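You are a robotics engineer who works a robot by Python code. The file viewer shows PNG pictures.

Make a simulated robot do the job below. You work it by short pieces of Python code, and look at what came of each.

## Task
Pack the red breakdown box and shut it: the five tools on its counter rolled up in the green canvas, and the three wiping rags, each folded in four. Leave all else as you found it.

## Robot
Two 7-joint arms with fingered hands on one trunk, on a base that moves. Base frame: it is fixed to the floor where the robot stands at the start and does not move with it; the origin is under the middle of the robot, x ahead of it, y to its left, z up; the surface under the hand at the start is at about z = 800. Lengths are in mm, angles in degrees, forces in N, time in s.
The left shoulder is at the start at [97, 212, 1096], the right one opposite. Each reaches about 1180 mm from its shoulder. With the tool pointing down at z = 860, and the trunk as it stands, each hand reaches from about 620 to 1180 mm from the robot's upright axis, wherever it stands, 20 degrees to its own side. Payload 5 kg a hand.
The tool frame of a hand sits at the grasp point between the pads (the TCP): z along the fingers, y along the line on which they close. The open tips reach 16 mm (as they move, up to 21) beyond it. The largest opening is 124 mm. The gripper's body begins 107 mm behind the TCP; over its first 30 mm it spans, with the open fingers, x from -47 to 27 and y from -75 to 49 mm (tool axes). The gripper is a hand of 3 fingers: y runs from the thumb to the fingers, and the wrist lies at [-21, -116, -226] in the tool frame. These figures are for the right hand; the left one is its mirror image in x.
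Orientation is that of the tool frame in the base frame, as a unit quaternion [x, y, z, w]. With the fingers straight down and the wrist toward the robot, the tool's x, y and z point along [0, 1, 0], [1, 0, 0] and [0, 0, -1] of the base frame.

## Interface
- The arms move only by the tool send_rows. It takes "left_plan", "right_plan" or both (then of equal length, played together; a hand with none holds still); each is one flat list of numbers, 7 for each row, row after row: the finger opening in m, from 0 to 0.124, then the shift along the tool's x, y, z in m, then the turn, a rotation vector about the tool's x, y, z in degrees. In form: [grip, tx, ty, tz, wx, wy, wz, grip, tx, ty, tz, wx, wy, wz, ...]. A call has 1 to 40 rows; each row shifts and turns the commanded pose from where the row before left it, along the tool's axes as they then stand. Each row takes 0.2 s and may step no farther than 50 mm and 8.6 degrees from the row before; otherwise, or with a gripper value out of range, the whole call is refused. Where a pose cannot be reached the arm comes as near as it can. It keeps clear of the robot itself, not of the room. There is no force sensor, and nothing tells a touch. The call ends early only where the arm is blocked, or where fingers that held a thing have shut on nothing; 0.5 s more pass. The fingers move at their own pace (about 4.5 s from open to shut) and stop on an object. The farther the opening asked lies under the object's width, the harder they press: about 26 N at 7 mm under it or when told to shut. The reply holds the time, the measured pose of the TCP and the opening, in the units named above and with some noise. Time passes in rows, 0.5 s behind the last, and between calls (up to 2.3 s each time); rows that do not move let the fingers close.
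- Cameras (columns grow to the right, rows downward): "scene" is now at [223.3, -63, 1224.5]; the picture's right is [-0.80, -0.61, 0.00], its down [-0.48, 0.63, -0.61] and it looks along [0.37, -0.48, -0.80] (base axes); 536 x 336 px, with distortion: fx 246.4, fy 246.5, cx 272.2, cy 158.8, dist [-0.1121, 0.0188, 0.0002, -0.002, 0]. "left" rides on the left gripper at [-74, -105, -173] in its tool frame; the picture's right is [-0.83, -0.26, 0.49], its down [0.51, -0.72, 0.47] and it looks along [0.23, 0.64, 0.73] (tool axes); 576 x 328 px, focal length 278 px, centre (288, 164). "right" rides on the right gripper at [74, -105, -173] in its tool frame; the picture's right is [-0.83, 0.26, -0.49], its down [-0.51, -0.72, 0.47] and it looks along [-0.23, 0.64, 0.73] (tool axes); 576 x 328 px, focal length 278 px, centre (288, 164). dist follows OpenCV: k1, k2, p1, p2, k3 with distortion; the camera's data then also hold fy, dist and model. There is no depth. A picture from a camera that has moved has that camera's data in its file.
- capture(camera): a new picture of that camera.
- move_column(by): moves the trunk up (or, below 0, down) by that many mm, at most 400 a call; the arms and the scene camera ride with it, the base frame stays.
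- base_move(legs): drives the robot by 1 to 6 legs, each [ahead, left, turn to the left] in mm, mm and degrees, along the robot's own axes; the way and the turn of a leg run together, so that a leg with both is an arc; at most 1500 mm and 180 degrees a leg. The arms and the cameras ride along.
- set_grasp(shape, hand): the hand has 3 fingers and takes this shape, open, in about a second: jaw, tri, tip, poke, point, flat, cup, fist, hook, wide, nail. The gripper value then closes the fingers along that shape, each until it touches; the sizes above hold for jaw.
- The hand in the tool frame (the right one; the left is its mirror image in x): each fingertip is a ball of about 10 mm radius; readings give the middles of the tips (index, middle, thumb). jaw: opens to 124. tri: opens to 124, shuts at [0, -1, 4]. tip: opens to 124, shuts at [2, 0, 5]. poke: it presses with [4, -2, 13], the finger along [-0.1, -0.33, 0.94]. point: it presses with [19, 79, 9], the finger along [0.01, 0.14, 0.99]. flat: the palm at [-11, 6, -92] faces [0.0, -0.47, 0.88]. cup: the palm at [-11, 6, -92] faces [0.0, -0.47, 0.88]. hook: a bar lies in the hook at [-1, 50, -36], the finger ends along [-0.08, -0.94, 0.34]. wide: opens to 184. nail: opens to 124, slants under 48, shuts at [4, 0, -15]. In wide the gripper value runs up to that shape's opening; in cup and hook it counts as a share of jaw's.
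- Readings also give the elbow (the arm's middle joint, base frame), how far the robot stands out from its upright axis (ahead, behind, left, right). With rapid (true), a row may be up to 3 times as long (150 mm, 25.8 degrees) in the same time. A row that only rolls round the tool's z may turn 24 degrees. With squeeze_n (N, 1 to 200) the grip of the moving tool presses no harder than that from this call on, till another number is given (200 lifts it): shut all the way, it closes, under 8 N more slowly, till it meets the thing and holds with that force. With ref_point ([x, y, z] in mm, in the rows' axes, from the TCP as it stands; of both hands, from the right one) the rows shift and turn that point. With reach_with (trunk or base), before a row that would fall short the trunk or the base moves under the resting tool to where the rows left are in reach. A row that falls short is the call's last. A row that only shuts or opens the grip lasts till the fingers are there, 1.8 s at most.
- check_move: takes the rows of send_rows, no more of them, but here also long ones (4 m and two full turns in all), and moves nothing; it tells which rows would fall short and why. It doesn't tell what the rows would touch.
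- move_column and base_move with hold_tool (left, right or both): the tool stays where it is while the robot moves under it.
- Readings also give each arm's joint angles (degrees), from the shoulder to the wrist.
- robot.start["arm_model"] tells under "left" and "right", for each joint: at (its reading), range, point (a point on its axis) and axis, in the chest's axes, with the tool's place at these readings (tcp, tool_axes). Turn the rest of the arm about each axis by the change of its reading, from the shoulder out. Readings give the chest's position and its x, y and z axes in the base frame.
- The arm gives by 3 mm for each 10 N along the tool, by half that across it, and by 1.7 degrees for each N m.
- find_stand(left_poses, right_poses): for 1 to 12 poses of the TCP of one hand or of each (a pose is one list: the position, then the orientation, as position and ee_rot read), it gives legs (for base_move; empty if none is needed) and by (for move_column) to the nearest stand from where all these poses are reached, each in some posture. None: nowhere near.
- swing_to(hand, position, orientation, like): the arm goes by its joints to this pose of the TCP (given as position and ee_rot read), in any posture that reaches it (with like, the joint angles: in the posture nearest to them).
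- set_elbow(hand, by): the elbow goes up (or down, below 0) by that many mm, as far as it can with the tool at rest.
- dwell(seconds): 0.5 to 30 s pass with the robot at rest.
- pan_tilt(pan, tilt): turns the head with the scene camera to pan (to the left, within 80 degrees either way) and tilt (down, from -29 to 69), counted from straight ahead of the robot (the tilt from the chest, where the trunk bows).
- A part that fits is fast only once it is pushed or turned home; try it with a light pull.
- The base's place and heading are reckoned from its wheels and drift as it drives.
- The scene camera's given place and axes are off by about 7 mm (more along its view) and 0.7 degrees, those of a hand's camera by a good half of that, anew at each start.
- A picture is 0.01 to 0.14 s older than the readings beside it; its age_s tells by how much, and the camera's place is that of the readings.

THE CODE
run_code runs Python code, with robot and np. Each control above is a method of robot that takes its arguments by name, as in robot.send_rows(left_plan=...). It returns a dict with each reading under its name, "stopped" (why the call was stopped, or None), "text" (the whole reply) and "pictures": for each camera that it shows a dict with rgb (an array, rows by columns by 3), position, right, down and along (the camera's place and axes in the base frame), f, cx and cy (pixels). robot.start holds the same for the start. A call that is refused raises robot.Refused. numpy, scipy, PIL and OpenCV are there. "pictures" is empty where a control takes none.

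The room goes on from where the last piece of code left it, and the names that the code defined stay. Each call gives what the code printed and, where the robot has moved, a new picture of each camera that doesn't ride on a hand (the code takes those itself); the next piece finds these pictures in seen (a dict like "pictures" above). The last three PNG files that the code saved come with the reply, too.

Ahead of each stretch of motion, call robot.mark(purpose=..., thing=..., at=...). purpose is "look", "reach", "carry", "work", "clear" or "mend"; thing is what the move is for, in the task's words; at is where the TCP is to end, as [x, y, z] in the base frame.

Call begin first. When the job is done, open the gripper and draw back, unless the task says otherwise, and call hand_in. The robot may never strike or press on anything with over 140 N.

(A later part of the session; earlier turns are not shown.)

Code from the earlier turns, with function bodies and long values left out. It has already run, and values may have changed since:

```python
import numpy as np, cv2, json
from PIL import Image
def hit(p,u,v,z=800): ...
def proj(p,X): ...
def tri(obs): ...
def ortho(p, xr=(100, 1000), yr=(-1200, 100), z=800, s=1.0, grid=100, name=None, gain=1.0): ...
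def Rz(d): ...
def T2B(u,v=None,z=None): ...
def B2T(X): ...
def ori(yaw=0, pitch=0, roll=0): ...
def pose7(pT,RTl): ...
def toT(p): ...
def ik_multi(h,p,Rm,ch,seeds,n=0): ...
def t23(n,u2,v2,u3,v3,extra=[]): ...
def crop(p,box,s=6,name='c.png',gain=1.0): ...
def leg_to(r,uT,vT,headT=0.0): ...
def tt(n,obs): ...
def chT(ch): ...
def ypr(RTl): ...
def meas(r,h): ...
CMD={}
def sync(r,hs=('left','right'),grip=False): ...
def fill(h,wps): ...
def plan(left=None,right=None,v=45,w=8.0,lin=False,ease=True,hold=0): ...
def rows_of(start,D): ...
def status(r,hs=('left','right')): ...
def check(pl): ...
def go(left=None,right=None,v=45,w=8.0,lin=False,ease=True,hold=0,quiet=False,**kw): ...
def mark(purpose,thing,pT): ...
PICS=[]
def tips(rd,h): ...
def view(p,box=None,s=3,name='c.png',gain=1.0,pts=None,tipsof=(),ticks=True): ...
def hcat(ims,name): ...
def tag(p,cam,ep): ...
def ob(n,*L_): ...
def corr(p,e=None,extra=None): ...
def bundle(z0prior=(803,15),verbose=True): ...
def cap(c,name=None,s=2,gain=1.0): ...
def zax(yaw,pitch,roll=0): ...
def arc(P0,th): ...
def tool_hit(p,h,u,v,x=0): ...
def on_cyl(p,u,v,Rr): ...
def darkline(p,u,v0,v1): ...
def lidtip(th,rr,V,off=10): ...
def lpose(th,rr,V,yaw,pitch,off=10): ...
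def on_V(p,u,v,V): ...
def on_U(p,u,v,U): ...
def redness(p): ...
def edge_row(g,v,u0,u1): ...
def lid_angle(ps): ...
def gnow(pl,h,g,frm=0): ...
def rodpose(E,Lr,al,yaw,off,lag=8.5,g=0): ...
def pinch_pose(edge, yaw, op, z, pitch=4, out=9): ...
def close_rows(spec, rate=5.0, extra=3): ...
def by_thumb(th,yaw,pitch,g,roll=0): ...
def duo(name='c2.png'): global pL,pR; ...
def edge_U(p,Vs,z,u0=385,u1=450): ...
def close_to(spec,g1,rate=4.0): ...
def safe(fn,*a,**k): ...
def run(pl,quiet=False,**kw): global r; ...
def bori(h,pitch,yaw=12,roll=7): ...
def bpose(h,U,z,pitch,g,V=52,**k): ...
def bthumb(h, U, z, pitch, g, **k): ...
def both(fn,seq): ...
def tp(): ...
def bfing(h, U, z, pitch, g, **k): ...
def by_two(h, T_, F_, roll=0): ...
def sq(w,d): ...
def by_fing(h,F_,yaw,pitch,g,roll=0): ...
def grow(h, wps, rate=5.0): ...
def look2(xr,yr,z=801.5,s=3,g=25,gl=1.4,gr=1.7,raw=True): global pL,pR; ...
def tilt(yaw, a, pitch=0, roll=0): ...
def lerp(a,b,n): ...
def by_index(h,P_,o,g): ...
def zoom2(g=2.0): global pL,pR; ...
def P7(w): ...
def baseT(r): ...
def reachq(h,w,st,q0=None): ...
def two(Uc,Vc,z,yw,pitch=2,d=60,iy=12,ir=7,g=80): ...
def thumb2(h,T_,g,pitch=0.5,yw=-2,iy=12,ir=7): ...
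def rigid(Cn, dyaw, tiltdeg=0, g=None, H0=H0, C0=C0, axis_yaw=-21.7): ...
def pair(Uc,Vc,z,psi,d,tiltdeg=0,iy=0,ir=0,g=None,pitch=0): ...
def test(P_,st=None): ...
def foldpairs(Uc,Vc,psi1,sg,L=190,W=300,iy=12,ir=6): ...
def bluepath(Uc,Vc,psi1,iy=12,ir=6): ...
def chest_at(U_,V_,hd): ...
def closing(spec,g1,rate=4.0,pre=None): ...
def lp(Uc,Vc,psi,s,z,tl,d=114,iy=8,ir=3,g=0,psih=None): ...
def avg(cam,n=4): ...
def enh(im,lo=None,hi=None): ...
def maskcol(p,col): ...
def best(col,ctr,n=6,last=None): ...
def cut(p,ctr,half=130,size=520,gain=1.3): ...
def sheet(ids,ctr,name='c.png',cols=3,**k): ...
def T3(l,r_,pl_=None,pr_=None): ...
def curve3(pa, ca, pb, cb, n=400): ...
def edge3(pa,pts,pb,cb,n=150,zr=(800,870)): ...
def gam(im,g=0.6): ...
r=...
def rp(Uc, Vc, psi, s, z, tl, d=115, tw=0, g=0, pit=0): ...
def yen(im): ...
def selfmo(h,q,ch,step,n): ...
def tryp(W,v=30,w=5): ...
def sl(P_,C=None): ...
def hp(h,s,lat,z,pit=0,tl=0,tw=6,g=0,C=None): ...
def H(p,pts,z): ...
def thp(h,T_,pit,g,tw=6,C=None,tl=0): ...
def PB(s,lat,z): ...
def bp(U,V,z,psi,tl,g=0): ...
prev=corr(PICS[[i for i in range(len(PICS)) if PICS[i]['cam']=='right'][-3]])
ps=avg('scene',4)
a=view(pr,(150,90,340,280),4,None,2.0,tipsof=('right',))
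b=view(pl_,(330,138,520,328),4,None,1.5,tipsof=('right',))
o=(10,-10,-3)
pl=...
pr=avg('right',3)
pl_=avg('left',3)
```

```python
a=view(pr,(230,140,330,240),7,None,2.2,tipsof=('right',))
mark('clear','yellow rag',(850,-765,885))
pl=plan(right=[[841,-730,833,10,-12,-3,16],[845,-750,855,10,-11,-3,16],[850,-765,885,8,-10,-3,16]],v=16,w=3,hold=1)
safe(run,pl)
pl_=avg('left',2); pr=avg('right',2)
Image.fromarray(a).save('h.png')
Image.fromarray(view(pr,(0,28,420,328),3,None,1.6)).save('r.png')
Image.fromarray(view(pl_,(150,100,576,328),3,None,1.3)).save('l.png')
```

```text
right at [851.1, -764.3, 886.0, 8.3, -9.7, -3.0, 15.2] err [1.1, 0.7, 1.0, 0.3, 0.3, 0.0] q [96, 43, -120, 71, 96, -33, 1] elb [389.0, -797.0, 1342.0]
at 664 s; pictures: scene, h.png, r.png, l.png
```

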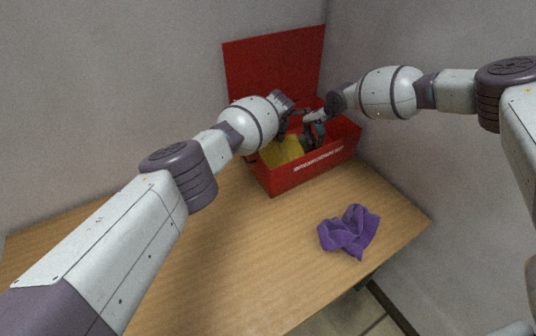

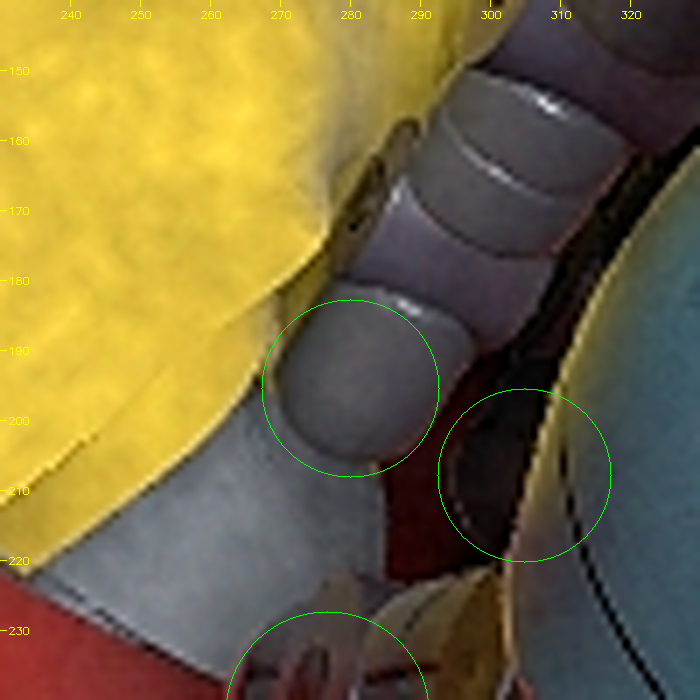

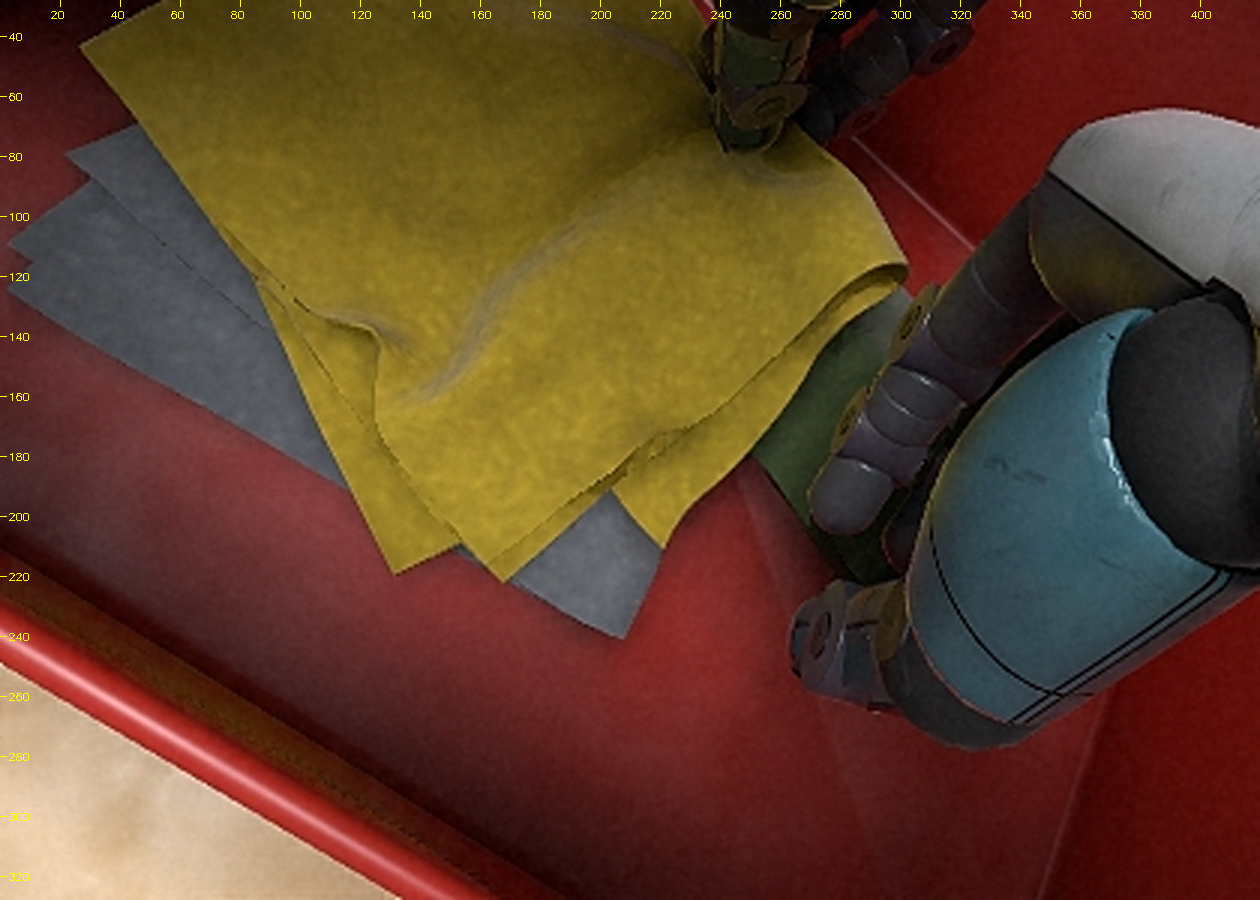

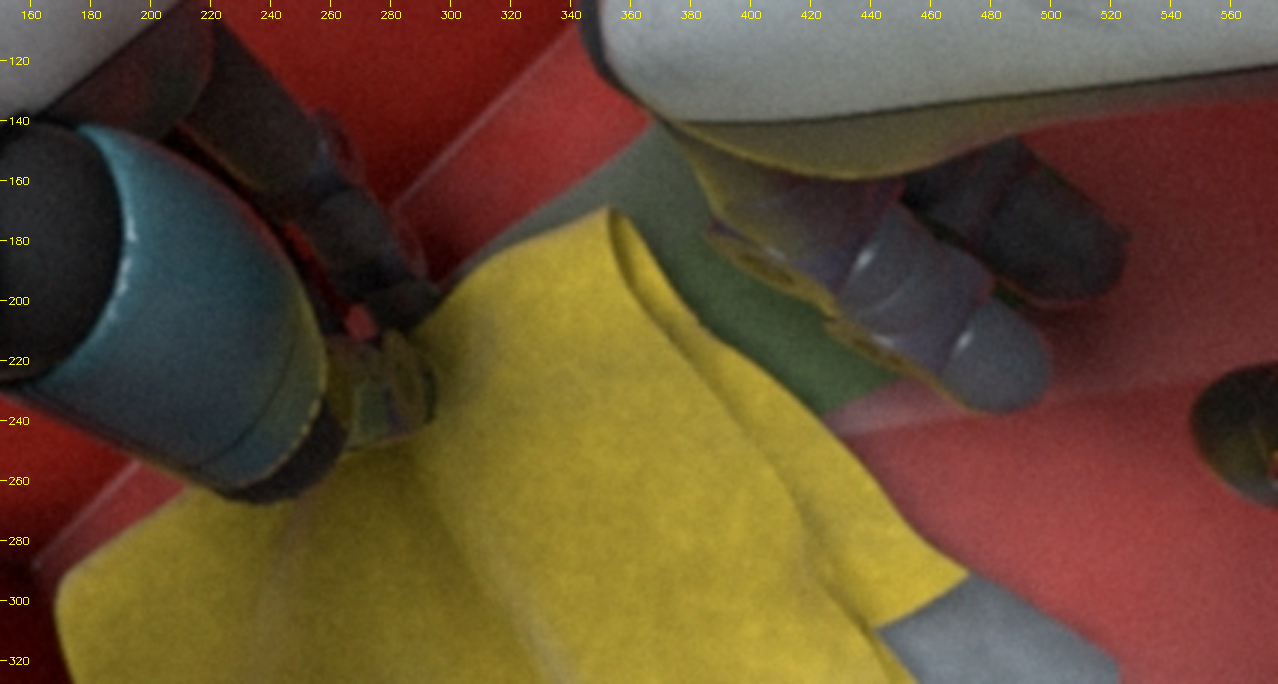

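```python
print('A',tri([(pr,221,211),(pl_,473,291-4.5)]))
P4=np.array([hit(pr,u,v,z) for u,v,z in [(221,211,810),(163,217,809),(167,222,808),(132,219,806)]]); print(P4.round(0))
print(np.linalg.norm(P4[:,None]-P4[None],axis=2).round(0))
print('left corner',hit(pr,26,43,815).round(0),'blue',[hit(pr,u,v,805)[:2].round(0).tolist() for u,v in [(208,241),(22,79),(2,109),(2,124)]])
```

```text
A (array([ 848.42443299, -736.14772786,  813.19718466]), [4.6, 4.6])
[[ 849. -732.  810.]
 [ 815. -695.  809.]
 [ 814. -700.  808.]
 [ 801. -678.  806.]]
[[ 0. 50. 47. 73.]
 [50.  0.  5. 23.]
 [47.  5.  0. 27.]
 [73. 23. 27.  0.]]
left corner [ 861. -527.  815.] blue [[822.0, -739.0], [839.0, -543.0], [812.0, -554.0], [804.0, -563.0]]
at 664 s; pictures: none, as the robot has not moved
```

```python
o=(10,-10,-3)
Rp=by_index('right',[859,-730,810.5],o,16)
WL=[[957,-674,872,-20,-3,-5,0],[957,-674,873,-20,-3,-7,0],[957,-674,874,-20,-3,-9,0],[964,-688,877,-16,-3,-13,0],[972,-703,877,-12,-3,-17,0]]
WR=[by_index('right',[861,-740,845],o,16),by_index('right',[860,-731,825],o,16),Rp,Rp,Rp]
pl=plan(left=WL,right=WR,v=[14,9,5,5,5],w=3)
res=check(pl)
for w_ in WL: print(reachq('left',w_,baseT(r),[75,-10,-78,32,40,-53,53]), (np.array(w_[:3])+ori(*w_[3:6])@[-74,-105,-173]).round(0))
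for zz,yy in ((-107,49),(-137,45),(-170,0),(-200,-50),(-226,-80)): print((np.array(Rp[:3])+ori(*Rp[3:6])@[15,yy,zz]).round(0))
```

```text
check(16 rows): every row is in reach
left fingertips at the last pose, as now bent (base frame): [[652.0, -1022.0, 876.0], [663.0, -1001.0, 870.0], [644.0, -1006.0, 876.0]]
right fingertips at the last pose, as now bent (base frame): [[536.0, -991.0, 810.0], [532.0, -1014.0, 812.0], [499.0, -992.0, 818.0]]
([75, -9, -78, 34, 40, -53, 53], 0, 0, [642.0, -234.0, 1196.0]) [ 847. -696. 1056.]
([74, -8, -77, 36, 41, -52, 54], 0, 0, [646.0, -225.0, 1192.0]) [ 849. -690. 1059.]
([74, -7, -76, 37, 41, -51, 54], 0, 0, [649.0, -216.0, 1188.0]) [ 852. -684. 1062.]
([74, -9, -75, 33, 41, -48, 57], 0, 0, [642.0, -230.0, 1191.0]) [ 863. -692. 1067.]
([74, -11, -73, 28, 41, -45, 60], 0, 0, [631.0, -250.0, 1196.0]) [ 874. -701. 1069.]
[ 906. -710.  915.]
[ 907. -708.  945.]
[ 869. -712.  985.]
[ 825. -718. 1023.]
[ 800. -721. 1054.]
at 664 s; pictures: scene
```

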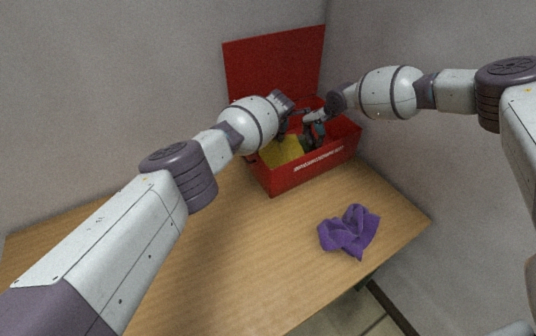

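```python
mark('mend','yellow rag corner',Rp[:3])
safe(run,plan(left=WL[:3],right=WR[:3],v=[14,9,5],w=3,hold=1)); tp()
pr=avg('right',2); a=view(pr,(150,90,340,280),4,None,2.0,tipsof=('right',))
e=meas(r,'right')[2]-CMD['right'][2]; print(e)
if e>2.0:
    mark('mend','yellow rag fold',WL[4][:3])
    safe(go,left=WL[3:],v=6,w=3,hold=1); tp()
pr=avg('right',2); pl_=avg('left',2); b=view(pr,(150,90,340,280),4,None,2.0,tipsof=('right',))
Image.fromarray(np.hstack([a,b])).save('h.png')
Image.fromarray(view(pr,(0,0,420,300),3,None,1.6)).save('r.png')
```

```text
left at [957.1, -674.1, 874.9, -20.0, -3.3, -8.6, 0.3] err [0.1, -0.1, 0.9, -0.0, -0.3, 0.4] q [76, -7, -82, 36, 46, -50, 55] elb [652.0, -220.0, 1201.0]
right at [845.6, -740.0, 821.4, 10.0, -9.6, -3.0, 15.2] err [1.5, 0.9, 2.7, -0.0, 0.4, 0.0] q [91, 40, -120, 68, 94, -28, 1] elb [403.0, -783.0, 1309.0]
[[961.0, -687.0, 872.0], [967.0, -663.0, 869.0], [950.0, -673.0, 874.0]] [[859.0, -730.0, 813.0], [865.0, -752.0, 814.0], [826.0, -743.0, 820.0]] 0.3 15.2
2.659951336808149
left at [972.0, -702.9, 878.7, -12.2, -3.1, -16.7, 0.3] err [0.0, 0.1, 1.7, -0.2, -0.1, 0.3] q [76, -12, -78, 27, 46, -44, 60] elb [633.0, -252.0, 1204.0]
[[978.0, -715.0, 877.0], [980.0, -692.0, 871.0], [965.0, -703.0, 878.0]] [[860.0, -730.0, 814.0], [865.0, -753.0, 814.0], [826.0, -744.0, 821.0]] 0.3 14.5
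at 669 s; pictures: scene, h.png, r.png
```

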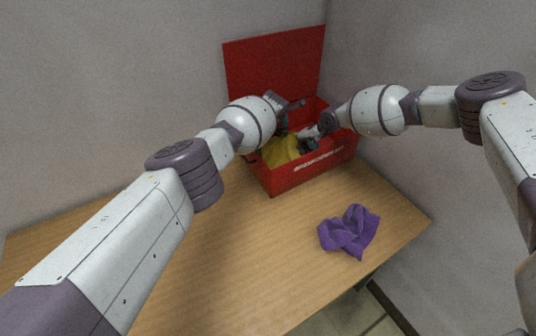

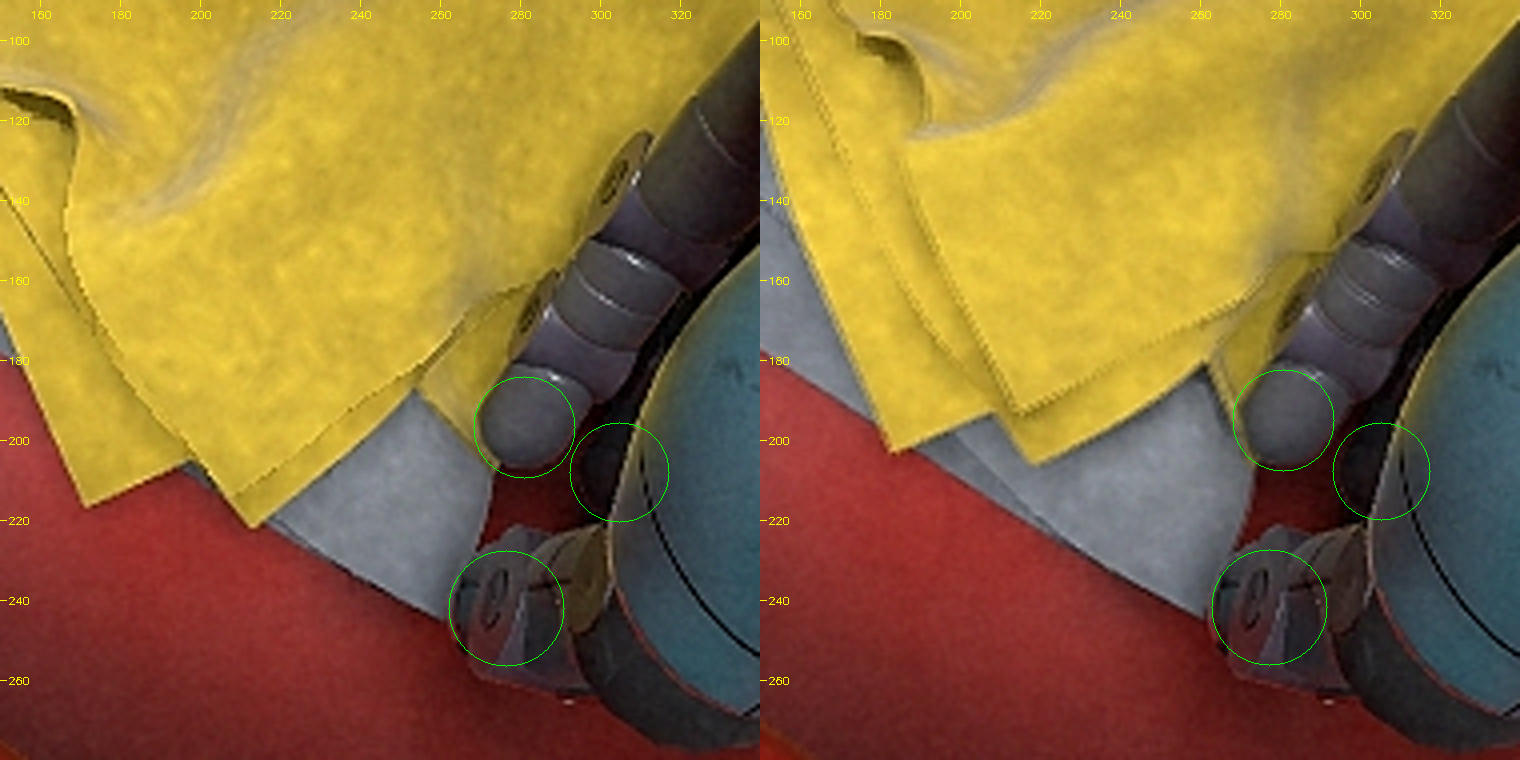

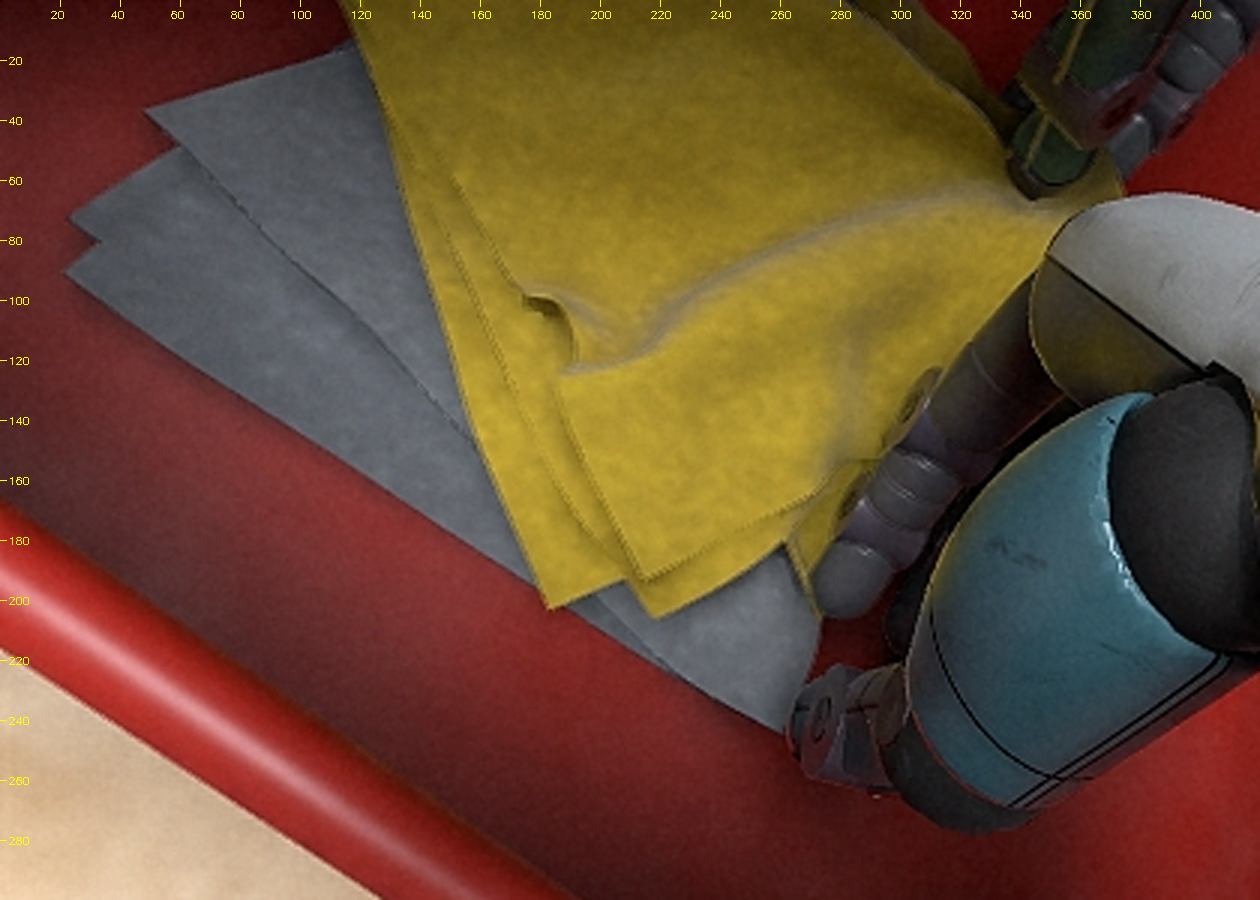

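```python
P4=np.array([hit(pr,u,v,z) for u,v,z in [(273,205,808),(215,193,811),(219,206,809),(183,202,807)]]); print(P4.round(0))
print(np.linalg.norm(P4[:,None]-P4[None],axis=2).round(0))
Image.fromarray(view(pl_,(0,0,576,328),2.2,None,1.4)).save('l.png')
ps=avg('scene',4); Image.fromarray(view(ps,(240,110,330,180),11,None,1.6)).save('s.png')
```

```text
[[ 852. -730.  808.]
 [ 829. -689.  811.]
 [ 824. -697.  809.]
 [ 811. -677.  807.]]
[[ 0. 47. 43. 67.]
 [47.  0. 10. 22.]
 [43. 10.  0. 24.]
 [67. 22. 24.  0.]]
at 669 s; pictures: l.png, s.png
```

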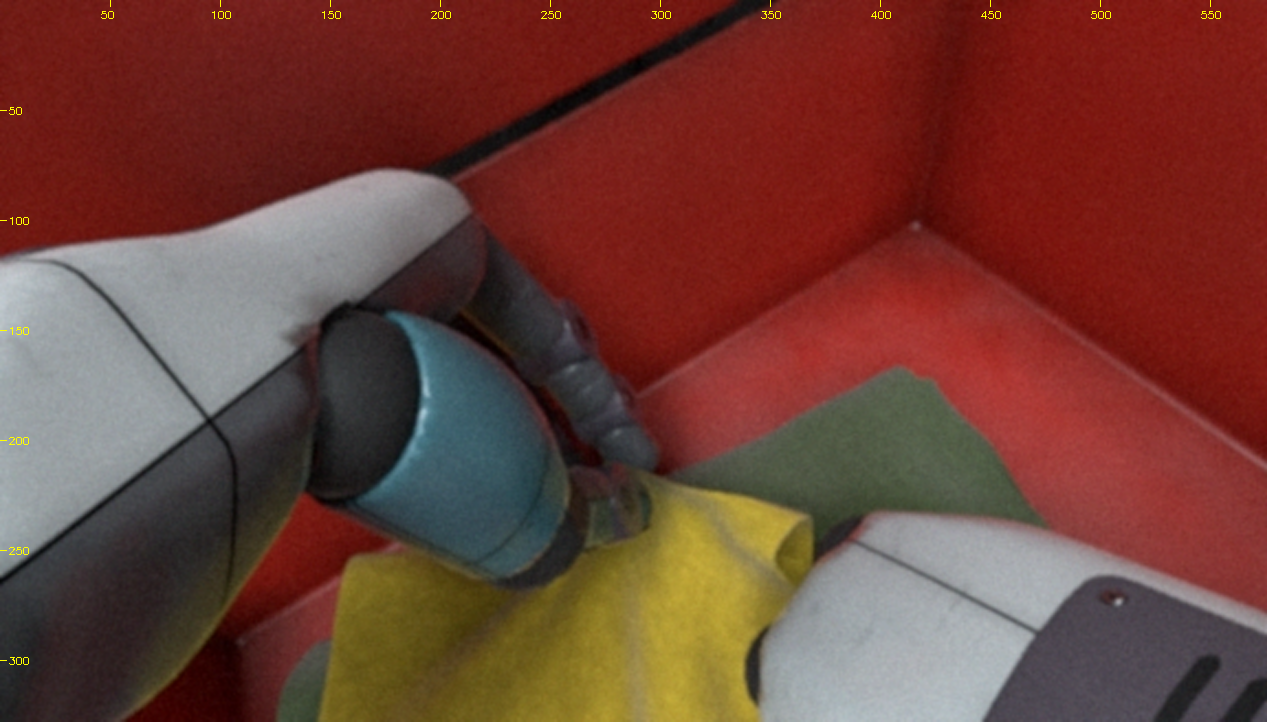

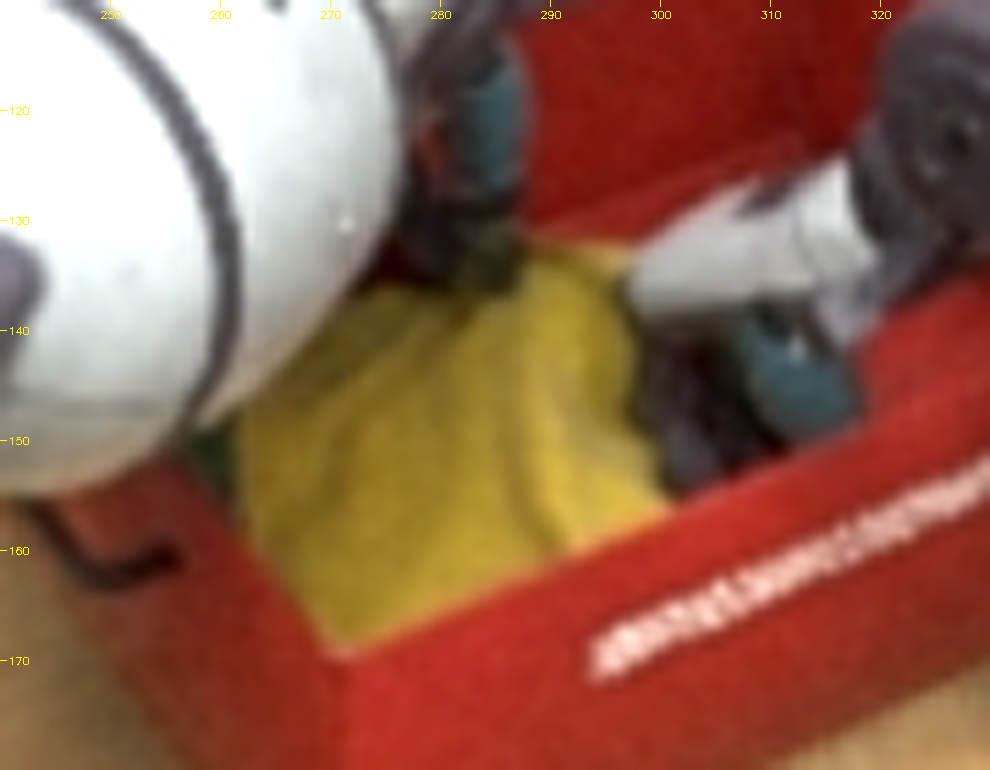

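```python
mark('mend','yellow rag corner',(840,-719,820))
o=(10,-10,-3)
safe(go,right=[by_index('right',[854,-710,812],o,16)],v=4,w=3,hold=1); tp()
pr=avg('right',2); a=view(pr,(150,90,340,280),4,None,2.0,tipsof=('right',))
mark('clear','yellow rag',(845,-755,875))
safe(go,right=[by_index('right',[854,-711,822],o,16),by_index('right',[855,-722,838],o,16),[845,-755,875,10,-10,-3,16]],v=[6,12,16],w=3,hold=1)
pr=avg('right',2)
Image.fromarray(a).save('h.png')
Image.fromarray(view(pr,(0,0,420,300),3,None,1.6)).save('r.png')
```

```text
right at [840.2, -721.6, 823.1, 9.8, -9.5, -3.1, 14.9] err [1.1, -0.6, 2.9, -0.2, 0.5, -0.1] q [93, 40, -123, 72, 90, -27, 8] elb [406.0, -783.0, 1320.0]
[[978.0, -716.0, 876.0], [980.0, -692.0, 870.0], [965.0, -704.0, 876.0]] [[856.0, -712.0, 814.0], [860.0, -734.0, 816.0], [820.0, -725.0, 822.0]] 0.3 14.9
right at [845.7, -753.8, 875.5, 10.0, -9.7, -2.9, 14.5] err [0.7, 1.2, 0.5, -0.0, 0.3, 0.1] q [96, 42, -121, 72, 96, -32, 0] elb [390.0, -796.0, 1341.0]
at 673 s; pictures: scene, h.png, r.png
```

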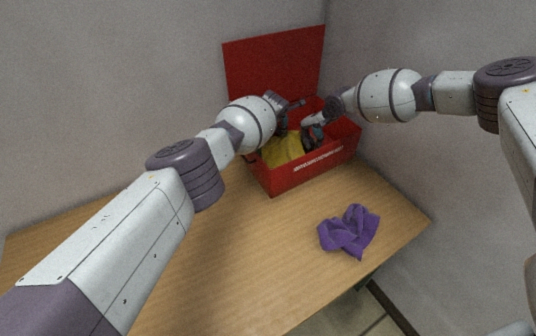

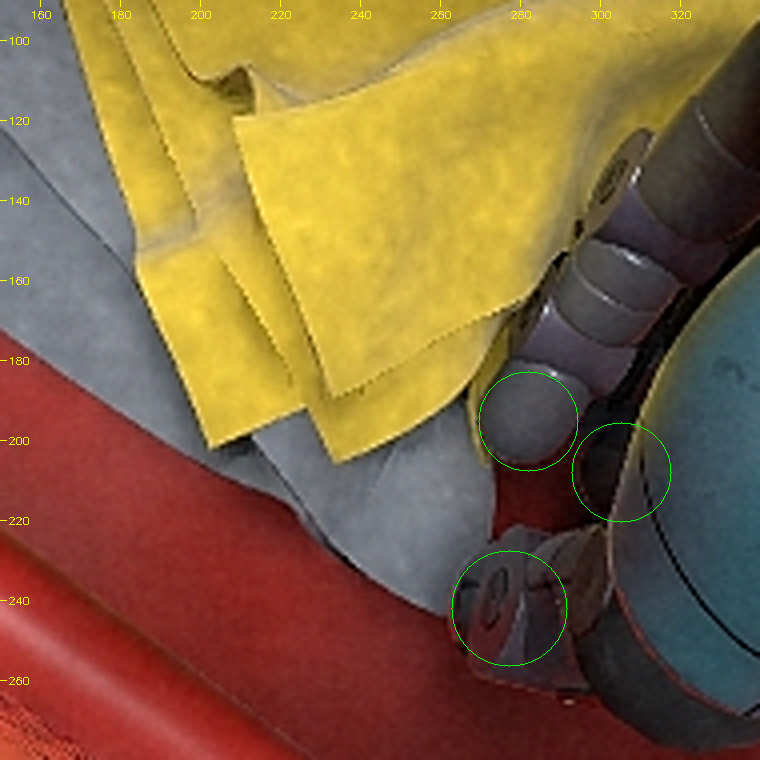

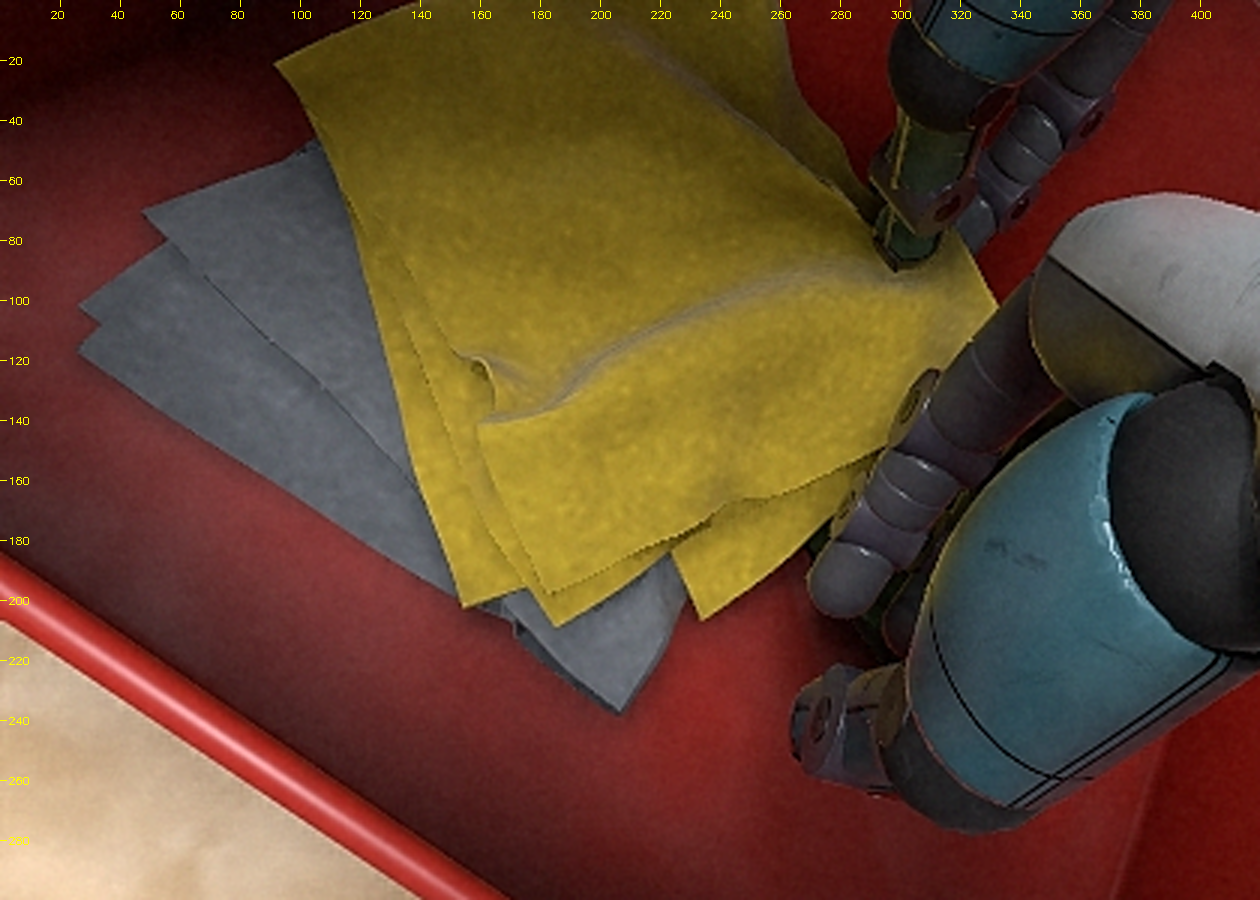

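```python
P4=np.array([hit(pr,u,v,z) for u,v,z in [(234,207,812),(183,197,811),(185,209,809),(154,202,807)]]); print(P4.round(0))
print(np.linalg.norm(P4[:,None]-P4[None],axis=2).round(0))
ps=avg('scene',8); print(ps['position'])
Image.fromarray(view(ps,(305,192,395,270),11,None,1.5)).save('s.png')
o_=ortho(ps,(370,650),(-840,-500),z=810,s=3,grid=50,name='o.png',gain=1.5)
# earlier views of the purple rag
ids=[]
for i,p in enumerate(PICS):
    q=corr(p); uv=proj(q,[500,-670,815])[0]; H,W_=q['rgb'].shape[:2]
    if 20<uv[0]<W_-20 and 20<uv[1]<H-20:
        px=q['rgb'][int(uv[1])-3:int(uv[1])+4,int(uv[0])-3:int(uv[0])+4].reshape(-1,3).mean(0)
        if px[2]>px[1]*1.4 and px[0]>px[1]*1.15: ids.append((i,p['cam'][0],int(np.linalg.norm(q['position']-[500,-670,815])),np.round(q['position']).astype(int).tolist()))
print(sorted(ids,key=lambda x:x[2])[:25])
```

```text
[[ 849. -727.  812.]
 [ 828. -687.  811.]
 [ 821. -695.  809.]
 [ 811. -673.  807.]]
[[ 0. 45. 42. 67.]
 [45.  0. 10. 22.]
 [42. 10.  0. 25.]
 [67. 22. 25.  0.]]
[ 301.17625174 -241.76304019 1537.97953707]
[(231, 's', 760, [283, -254, 1414]), (234, 's', 761, [283, -254, 1414]), (241, 's', 763, [281, -253, 1416]), (242, 's', 763, [281, -253, 1416]), (427, 's', 861, [304, -242, 1537]), (22, 's', 862, [169, -144, 1412]), (298, 's', 862, [303, -242, 1537]), (362, 's', 862, [302, -242, 1538]), (382, 's', 862, [302, -242, 1537]), (391, 's', 862, [301, -242, 1538]), (392, 's', 862, [301, -242, 1538]), (401, 's', 862, [300, -243, 1538]), (402, 's', 862, [300, -243, 1538]), (1, 's', 863, [167, -143, 1413]), (5, 's', 863, [167, -143, 1412]), (10, 's', 863, [167, -143, 1412]), (11, 's', 863, [167, -143, 1413]), (34, 's', 863, [167, -143, 1412]), (39, 's', 863, [167, -143, 1412]), (44, 's', 863, [167, -143, 1412]), (48, 's',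 863, [167, -143, 1412]), (54, 's', 863, [167, -143, 1412]), (78, 's', 863, [167, -143, 1412]), (81, 's', 863, [167, -143, 1413]), (87, 's', 863, [167, -143, 1412])]
at 673 s; pictures: s.png, o.png
```

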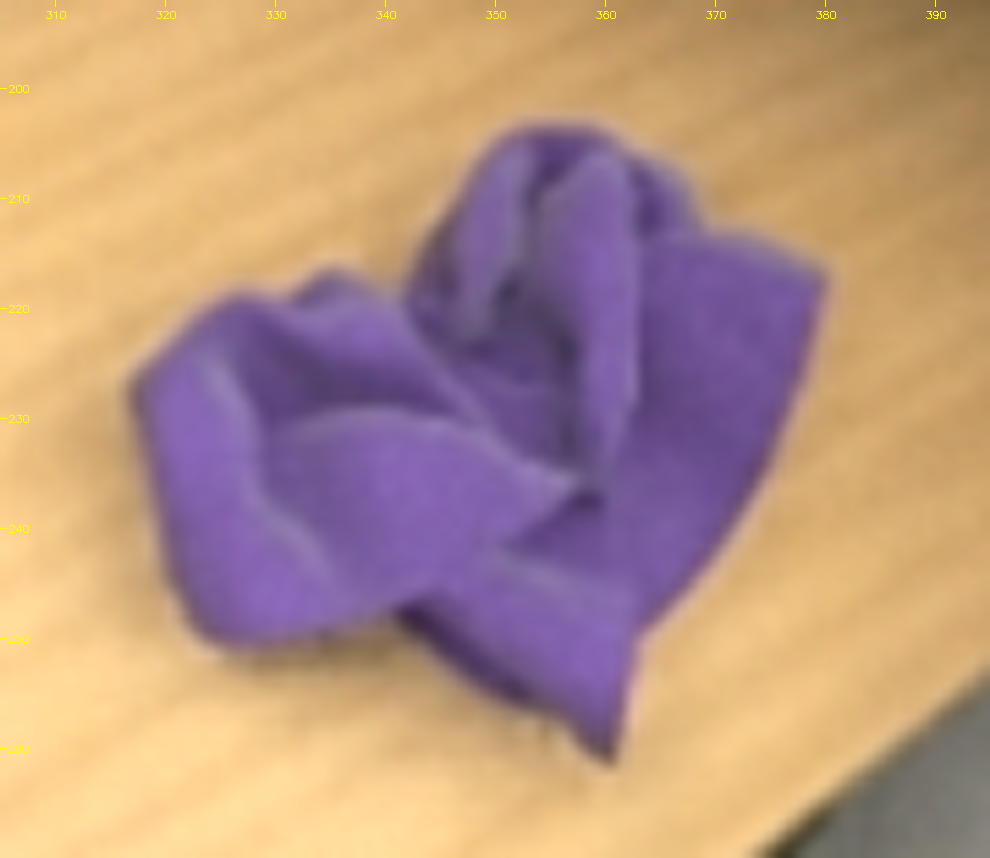

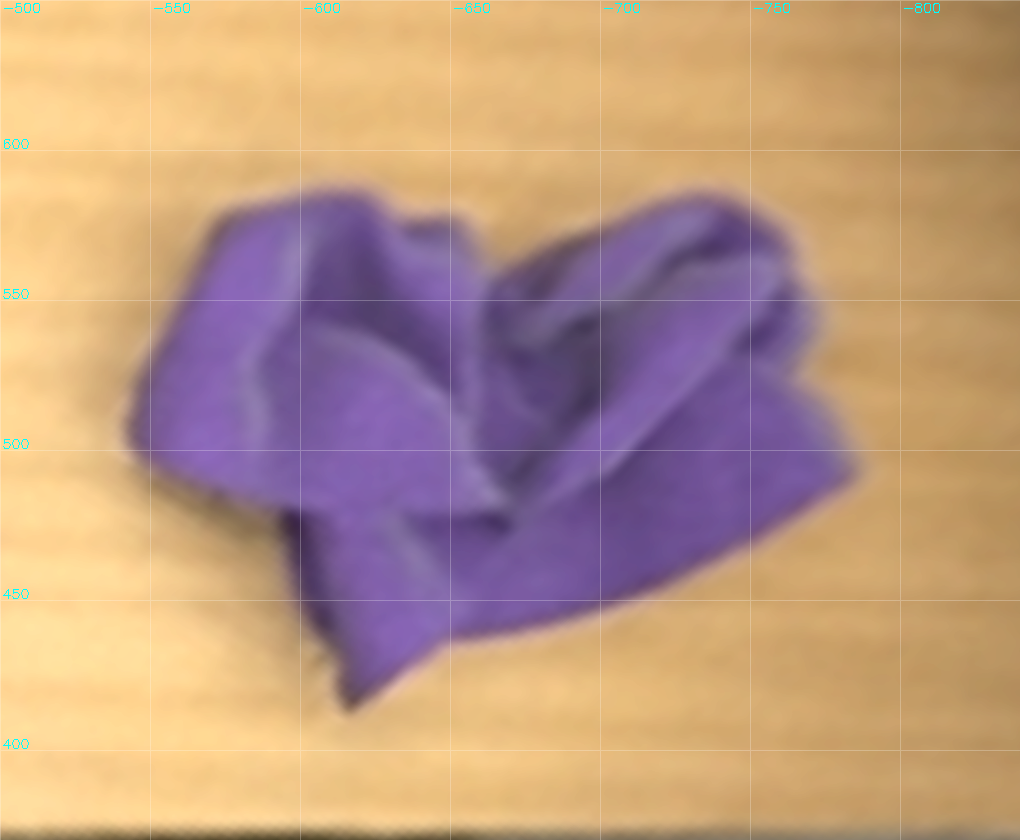

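```python
st=baseT(r); print(st)
for h,P_ in (('right',(492,-775,815)),('right',(425,-622,815)),('left',(425,-622,819)),('right',(500,-740,950)),('left',(470,-560,950))):
    for yaw in (-150,-120,-90,-60,-30,0,30):
        q,ep,er,el=reachq(h,[*P_,yaw,0,0],st)
        if ep<3 and er<3: 
            wr=np.array(P_)+ori(yaw,0,0)@[-21*(1 if h=='right' else -1),-116,-226]
            print(h,P_,yaw,q,'elb',el,'wr',wr.round(0))
print(robot.start['arm_model']['right'].keys() if isinstance(robot.start['arm_model']['right'],dict) else '')
print([j['range'] for j in robot.start['arm_model']['right']['joints']] if 'joints' in robot.start['arm_model']['right'] else robot.start['arm_model']['right'])
```

```text
[ 190.88115809 -193.37112888  -18.5       ]
right (492, -775, 815) -120 [53, 64, -78, 110, 43, -102, 152] elb [163.0, -842.0, 1210.0] wr [ 532. -664. 1041.]
right (492, -775, 815) -90 [60, 70, -91, 117, 30, -87, 133] elb [136.0, -857.0, 1253.0] wr [ 471. -659. 1041.]
right (492, -775, 815) -60 [64, 77, -100, 119, 18, -67, 113] elb [95.0, -863.0, 1289.0] wr [ 416. -685. 1041.]
right (492, -775, 815) -30 [67, 82, -104, 118, 13, -42, 90] elb [58.0, -863.0, 1316.0] wr [ 381. -735. 1041.]
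right (492, -775, 815) 0 [74, 84, -110, 112, 33, -18, 47] elb [47.0, -863.0, 1330.0] wr [ 376. -796. 1041.]
right (492, -775, 815) 30 [89, 81, -124, 103, 119, -18, -59] elb [75.0, -868.0, 1338.0] wr [ 402. -851. 1041.]
right (425, -622, 815) -90 [52, 64, -92, 131, 24, -104, 147] elb [156.0, -838.0, 1198.0] wr [ 404. -506. 1041.]
right (425, -622, 815) -60 [57, 71, -104, 135, 8, -86, 126] elb [122.0, -854.0, 1244.0] wr [ 349. -532. 1041.]
right (425, -622, 815) -30 [60, 79, -109, 134, -2, -62, 104] elb [73.0, -861.0, 1287.0] wr [ 314. -582. 1041.]
right (425, -622, 815) 0 [64, 84, -110, 130, 0, -35, 77] elb [40.0, -860.0, 1318.0] wr [ 309. -643. 1041.]
right (425, -622, 815) 30 [79, 84, -122, 124, 44, -15, 14] elb [44.0, -862.0, 1332.0] wr [ 335. -698. 1041.]
left (425, -622, 819) -150 [78, -3, -109, 85, 101, -44, -54] elb [668.0, -189.0, 1198.0] wr [ 536. -582. 1045.]
left (425, -622, 819) -120 [76, 2, -110, 95, 66, -36, -1] elb [679.0, -152.0, 1187.0] wr [ 501. -532. 1045.]
left (425, -622, 819) -90 [66, 4, -103, 102, 32, -53, 41] elb [651.0, -120.0, 1116.0] wr [ 446. -506. 1045.]
left (425, -622, 819) -60 [60, 2, -101, 104, 16, -74, 70] elb [614.0, -132.0, 1073.0] wr [ 385. -511. 1045.]
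left (425, -622, 819) -30 [55, -4, -99, 100, 10, -96, 92] elb [569.0, -169.0, 1046.0] wr [ 335. -546. 1045.]
left (425, -622, 819) 0 [64, -14, -107, 91, 28, -108, 127] elb [572.0, -250.0, 1108.0] wr [ 309. -601. 1045.]
right (500, -740, 950) -120 [86, 67, -103, 122, 60, -107, 159] elb [194.0, -865.0, 1321.0] wr [ 540. -629. 1176.]
right (500, -740, 950) -90 [68, 74, -86, 129, 39, -100, 130] elb [126.0, -865.0, 1293.0] wr [ 479. -624. 1176.]
right (500, -740, 950) -60 [73, 82, -94, 133, 29, -79, 106] elb [68.0, -866.0, 1329.0] wr [ 424. -650. 1176.]
right (500, -740, 950) -30 [77, 89, -99, 131, 29, -53, 78] elb [15.0, -857.0, 1354.0] wr [ 389. -700. 1176.]
right (500, -740, 950) 0 [82, 92, -103, 125, 53, -32, 32] elb [-8.0, -851.0, 1362.0] wr [ 384. -761. 1176.]
right (500, -740, 950) 30 [92, 90, -110, 117, 99, -33, -34] elb [9.0, -856.0, 1359.0] wr [ 410. -816. 1176.]
left (470, -560, 950) -150 [85, 8, -101, 100, 102, -52, -48] elb [720.0, -109.0, 1263.0] wr [ 581. -520. 1176.]
left (470, -560, 950) -120 [83, 13, -101, 110, 73, -45, -2] elb [724.0, -71.0, 1247.0] wr [ 546. -470. 1176.]
left (470, -560, 950) -90 [76, 14, -97, 117, 43, -59, 40] elb [707.0, -58.0, 1193.0] wr [ 491. -444. 1176.]
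left (470, -560, 950) -60 [71, 10, -95, 120, 27, -82, 70] elb [683.0, -86.0, 1153.0] wr [ 430. -449. 1176.]
left (470, -560, 950) -30 [66, 3, -94, 117, 22, -105, 93] elb [648.0, -135.0, 1120.0] wr [ 380. -484. 1176.]
left (470, -560, 950) 0 [82, -7, -105, 110, 46, -111, 136] elb [663.0, -226.0, 1236.0] wr [ 354. -539. 1176.]
left (470, -560, 950) 30 [90, -15, -109, 100, 70, -111, 166] elb [643.0, -281.0, 1297.0] wr [ 359. -600. 1176.]
dict_keys(['at', 'range', 'point', 'axis', 'slides', 'tcp', 'tool_axes'])
{'at': [62.65, 136.57, -48.81, 110.71, -34.42, 33.24, 150.56], 'range': [[-66.0, 170.0], [-23.0, 147.0], [-147.0, 147.0], [2.0, 144.0], [-164.0, 164.0], [-115.0, 115.0], [-172.0, 172.0]], 'point': [[20.0, -128.0, 0.0], [20.0, -211.7, 0.0], [-72.6, -310.4, 47.9], [-261.2, -560.3, 172.1], [-140.2, -628.2, 216.9], [142.3, -708.7, 279.0], [194.9, -708.3, 262.8]], 'axis': [[0.0, -1.0, 0.0], [-0.4594, 0.0, -0.8882], [-0.645, -0.6875, 0.3336], [-0.0565, 0.4782, 0.8764], [0.941, -0.268, 0.2069], [0.1421, 0.8673, 0.4771], [0.9554, 0.0058, -0.2951]], 'slides': [False, False, False, False, False, False, False], 'tcp': [368.2, -685.5, 164.2], 'tool_axes': [[-0.0034, 1.0, 0.0086], [0.8107, -0.0022, 0.5854], [0.5854, 0.009, -0.8107]]}
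at 673 s; pictures: none, as the robot has not moved
```

```python
mark('clear','yellow rag',(930,-660,960))
D=np.array([[972,-703,877,-12,-3,-16,7],[971,-703,878,-12,-3,-15,14],[969,-702,881,-12,-3,-14,20],[967,-701,887,-12,-3,-13,24],[965,-699,898,-12,-3,-12,26],[960,-694,915,-13,-3,-11,26],[948,-682,940,-14,-4,-9,26],[930,-660,965,-16,-5,-7,26]],float)
R0=CMD['right'].copy()
DR=np.array([R0]*2+lerp(R0,[840,-775,965,5,-12,-2,16],6))
pl={'left':D,'right':DR}; check(pl); safe(run,pl)
pl_=avg('left',2); pr=avg('right',2)
Image.fromarray(view(pr,(0,0,420,328),3,None,1.5)).save('r.png')
Image.fromarray(view(pl_,(100,50,576,328),2.6,None,1.3)).save('l.png')
```

```text
check(8 rows): every row is in reach
left fingertips at the last pose, as now bent (base frame): [[628.0, -966.0, 962.0], [641.0, -946.0, 961.0], [621.0, -950.0, 965.0]]
right fingertips at the last pose, as now bent (base frame): [[520.0, -1022.0, 956.0], [513.0, -1046.0, 957.0], [483.0, -1021.0, 965.0]]
left at [931.1, -660.2, 965.4, -15.9, -4.9, -6.8, 27.1] err [1.1, -0.2, 0.4, 0.1, 0.1, 0.2] q [82, 0, -84, 54, 47, -64, 66] elb [691.0, -176.0, 1243.0]
right at [839.6, -772.9, 965.6, 5.3, -11.9, -2.1, 14.5] err [-0.4, 2.1, 0.6, 0.3, 0.1, -0.1] q [104, 45, -121, 75, 97, -40, 5] elb [369.0, -809.0, 1391.0]
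at 676 s; pictures: scene, r.png, l.png
```

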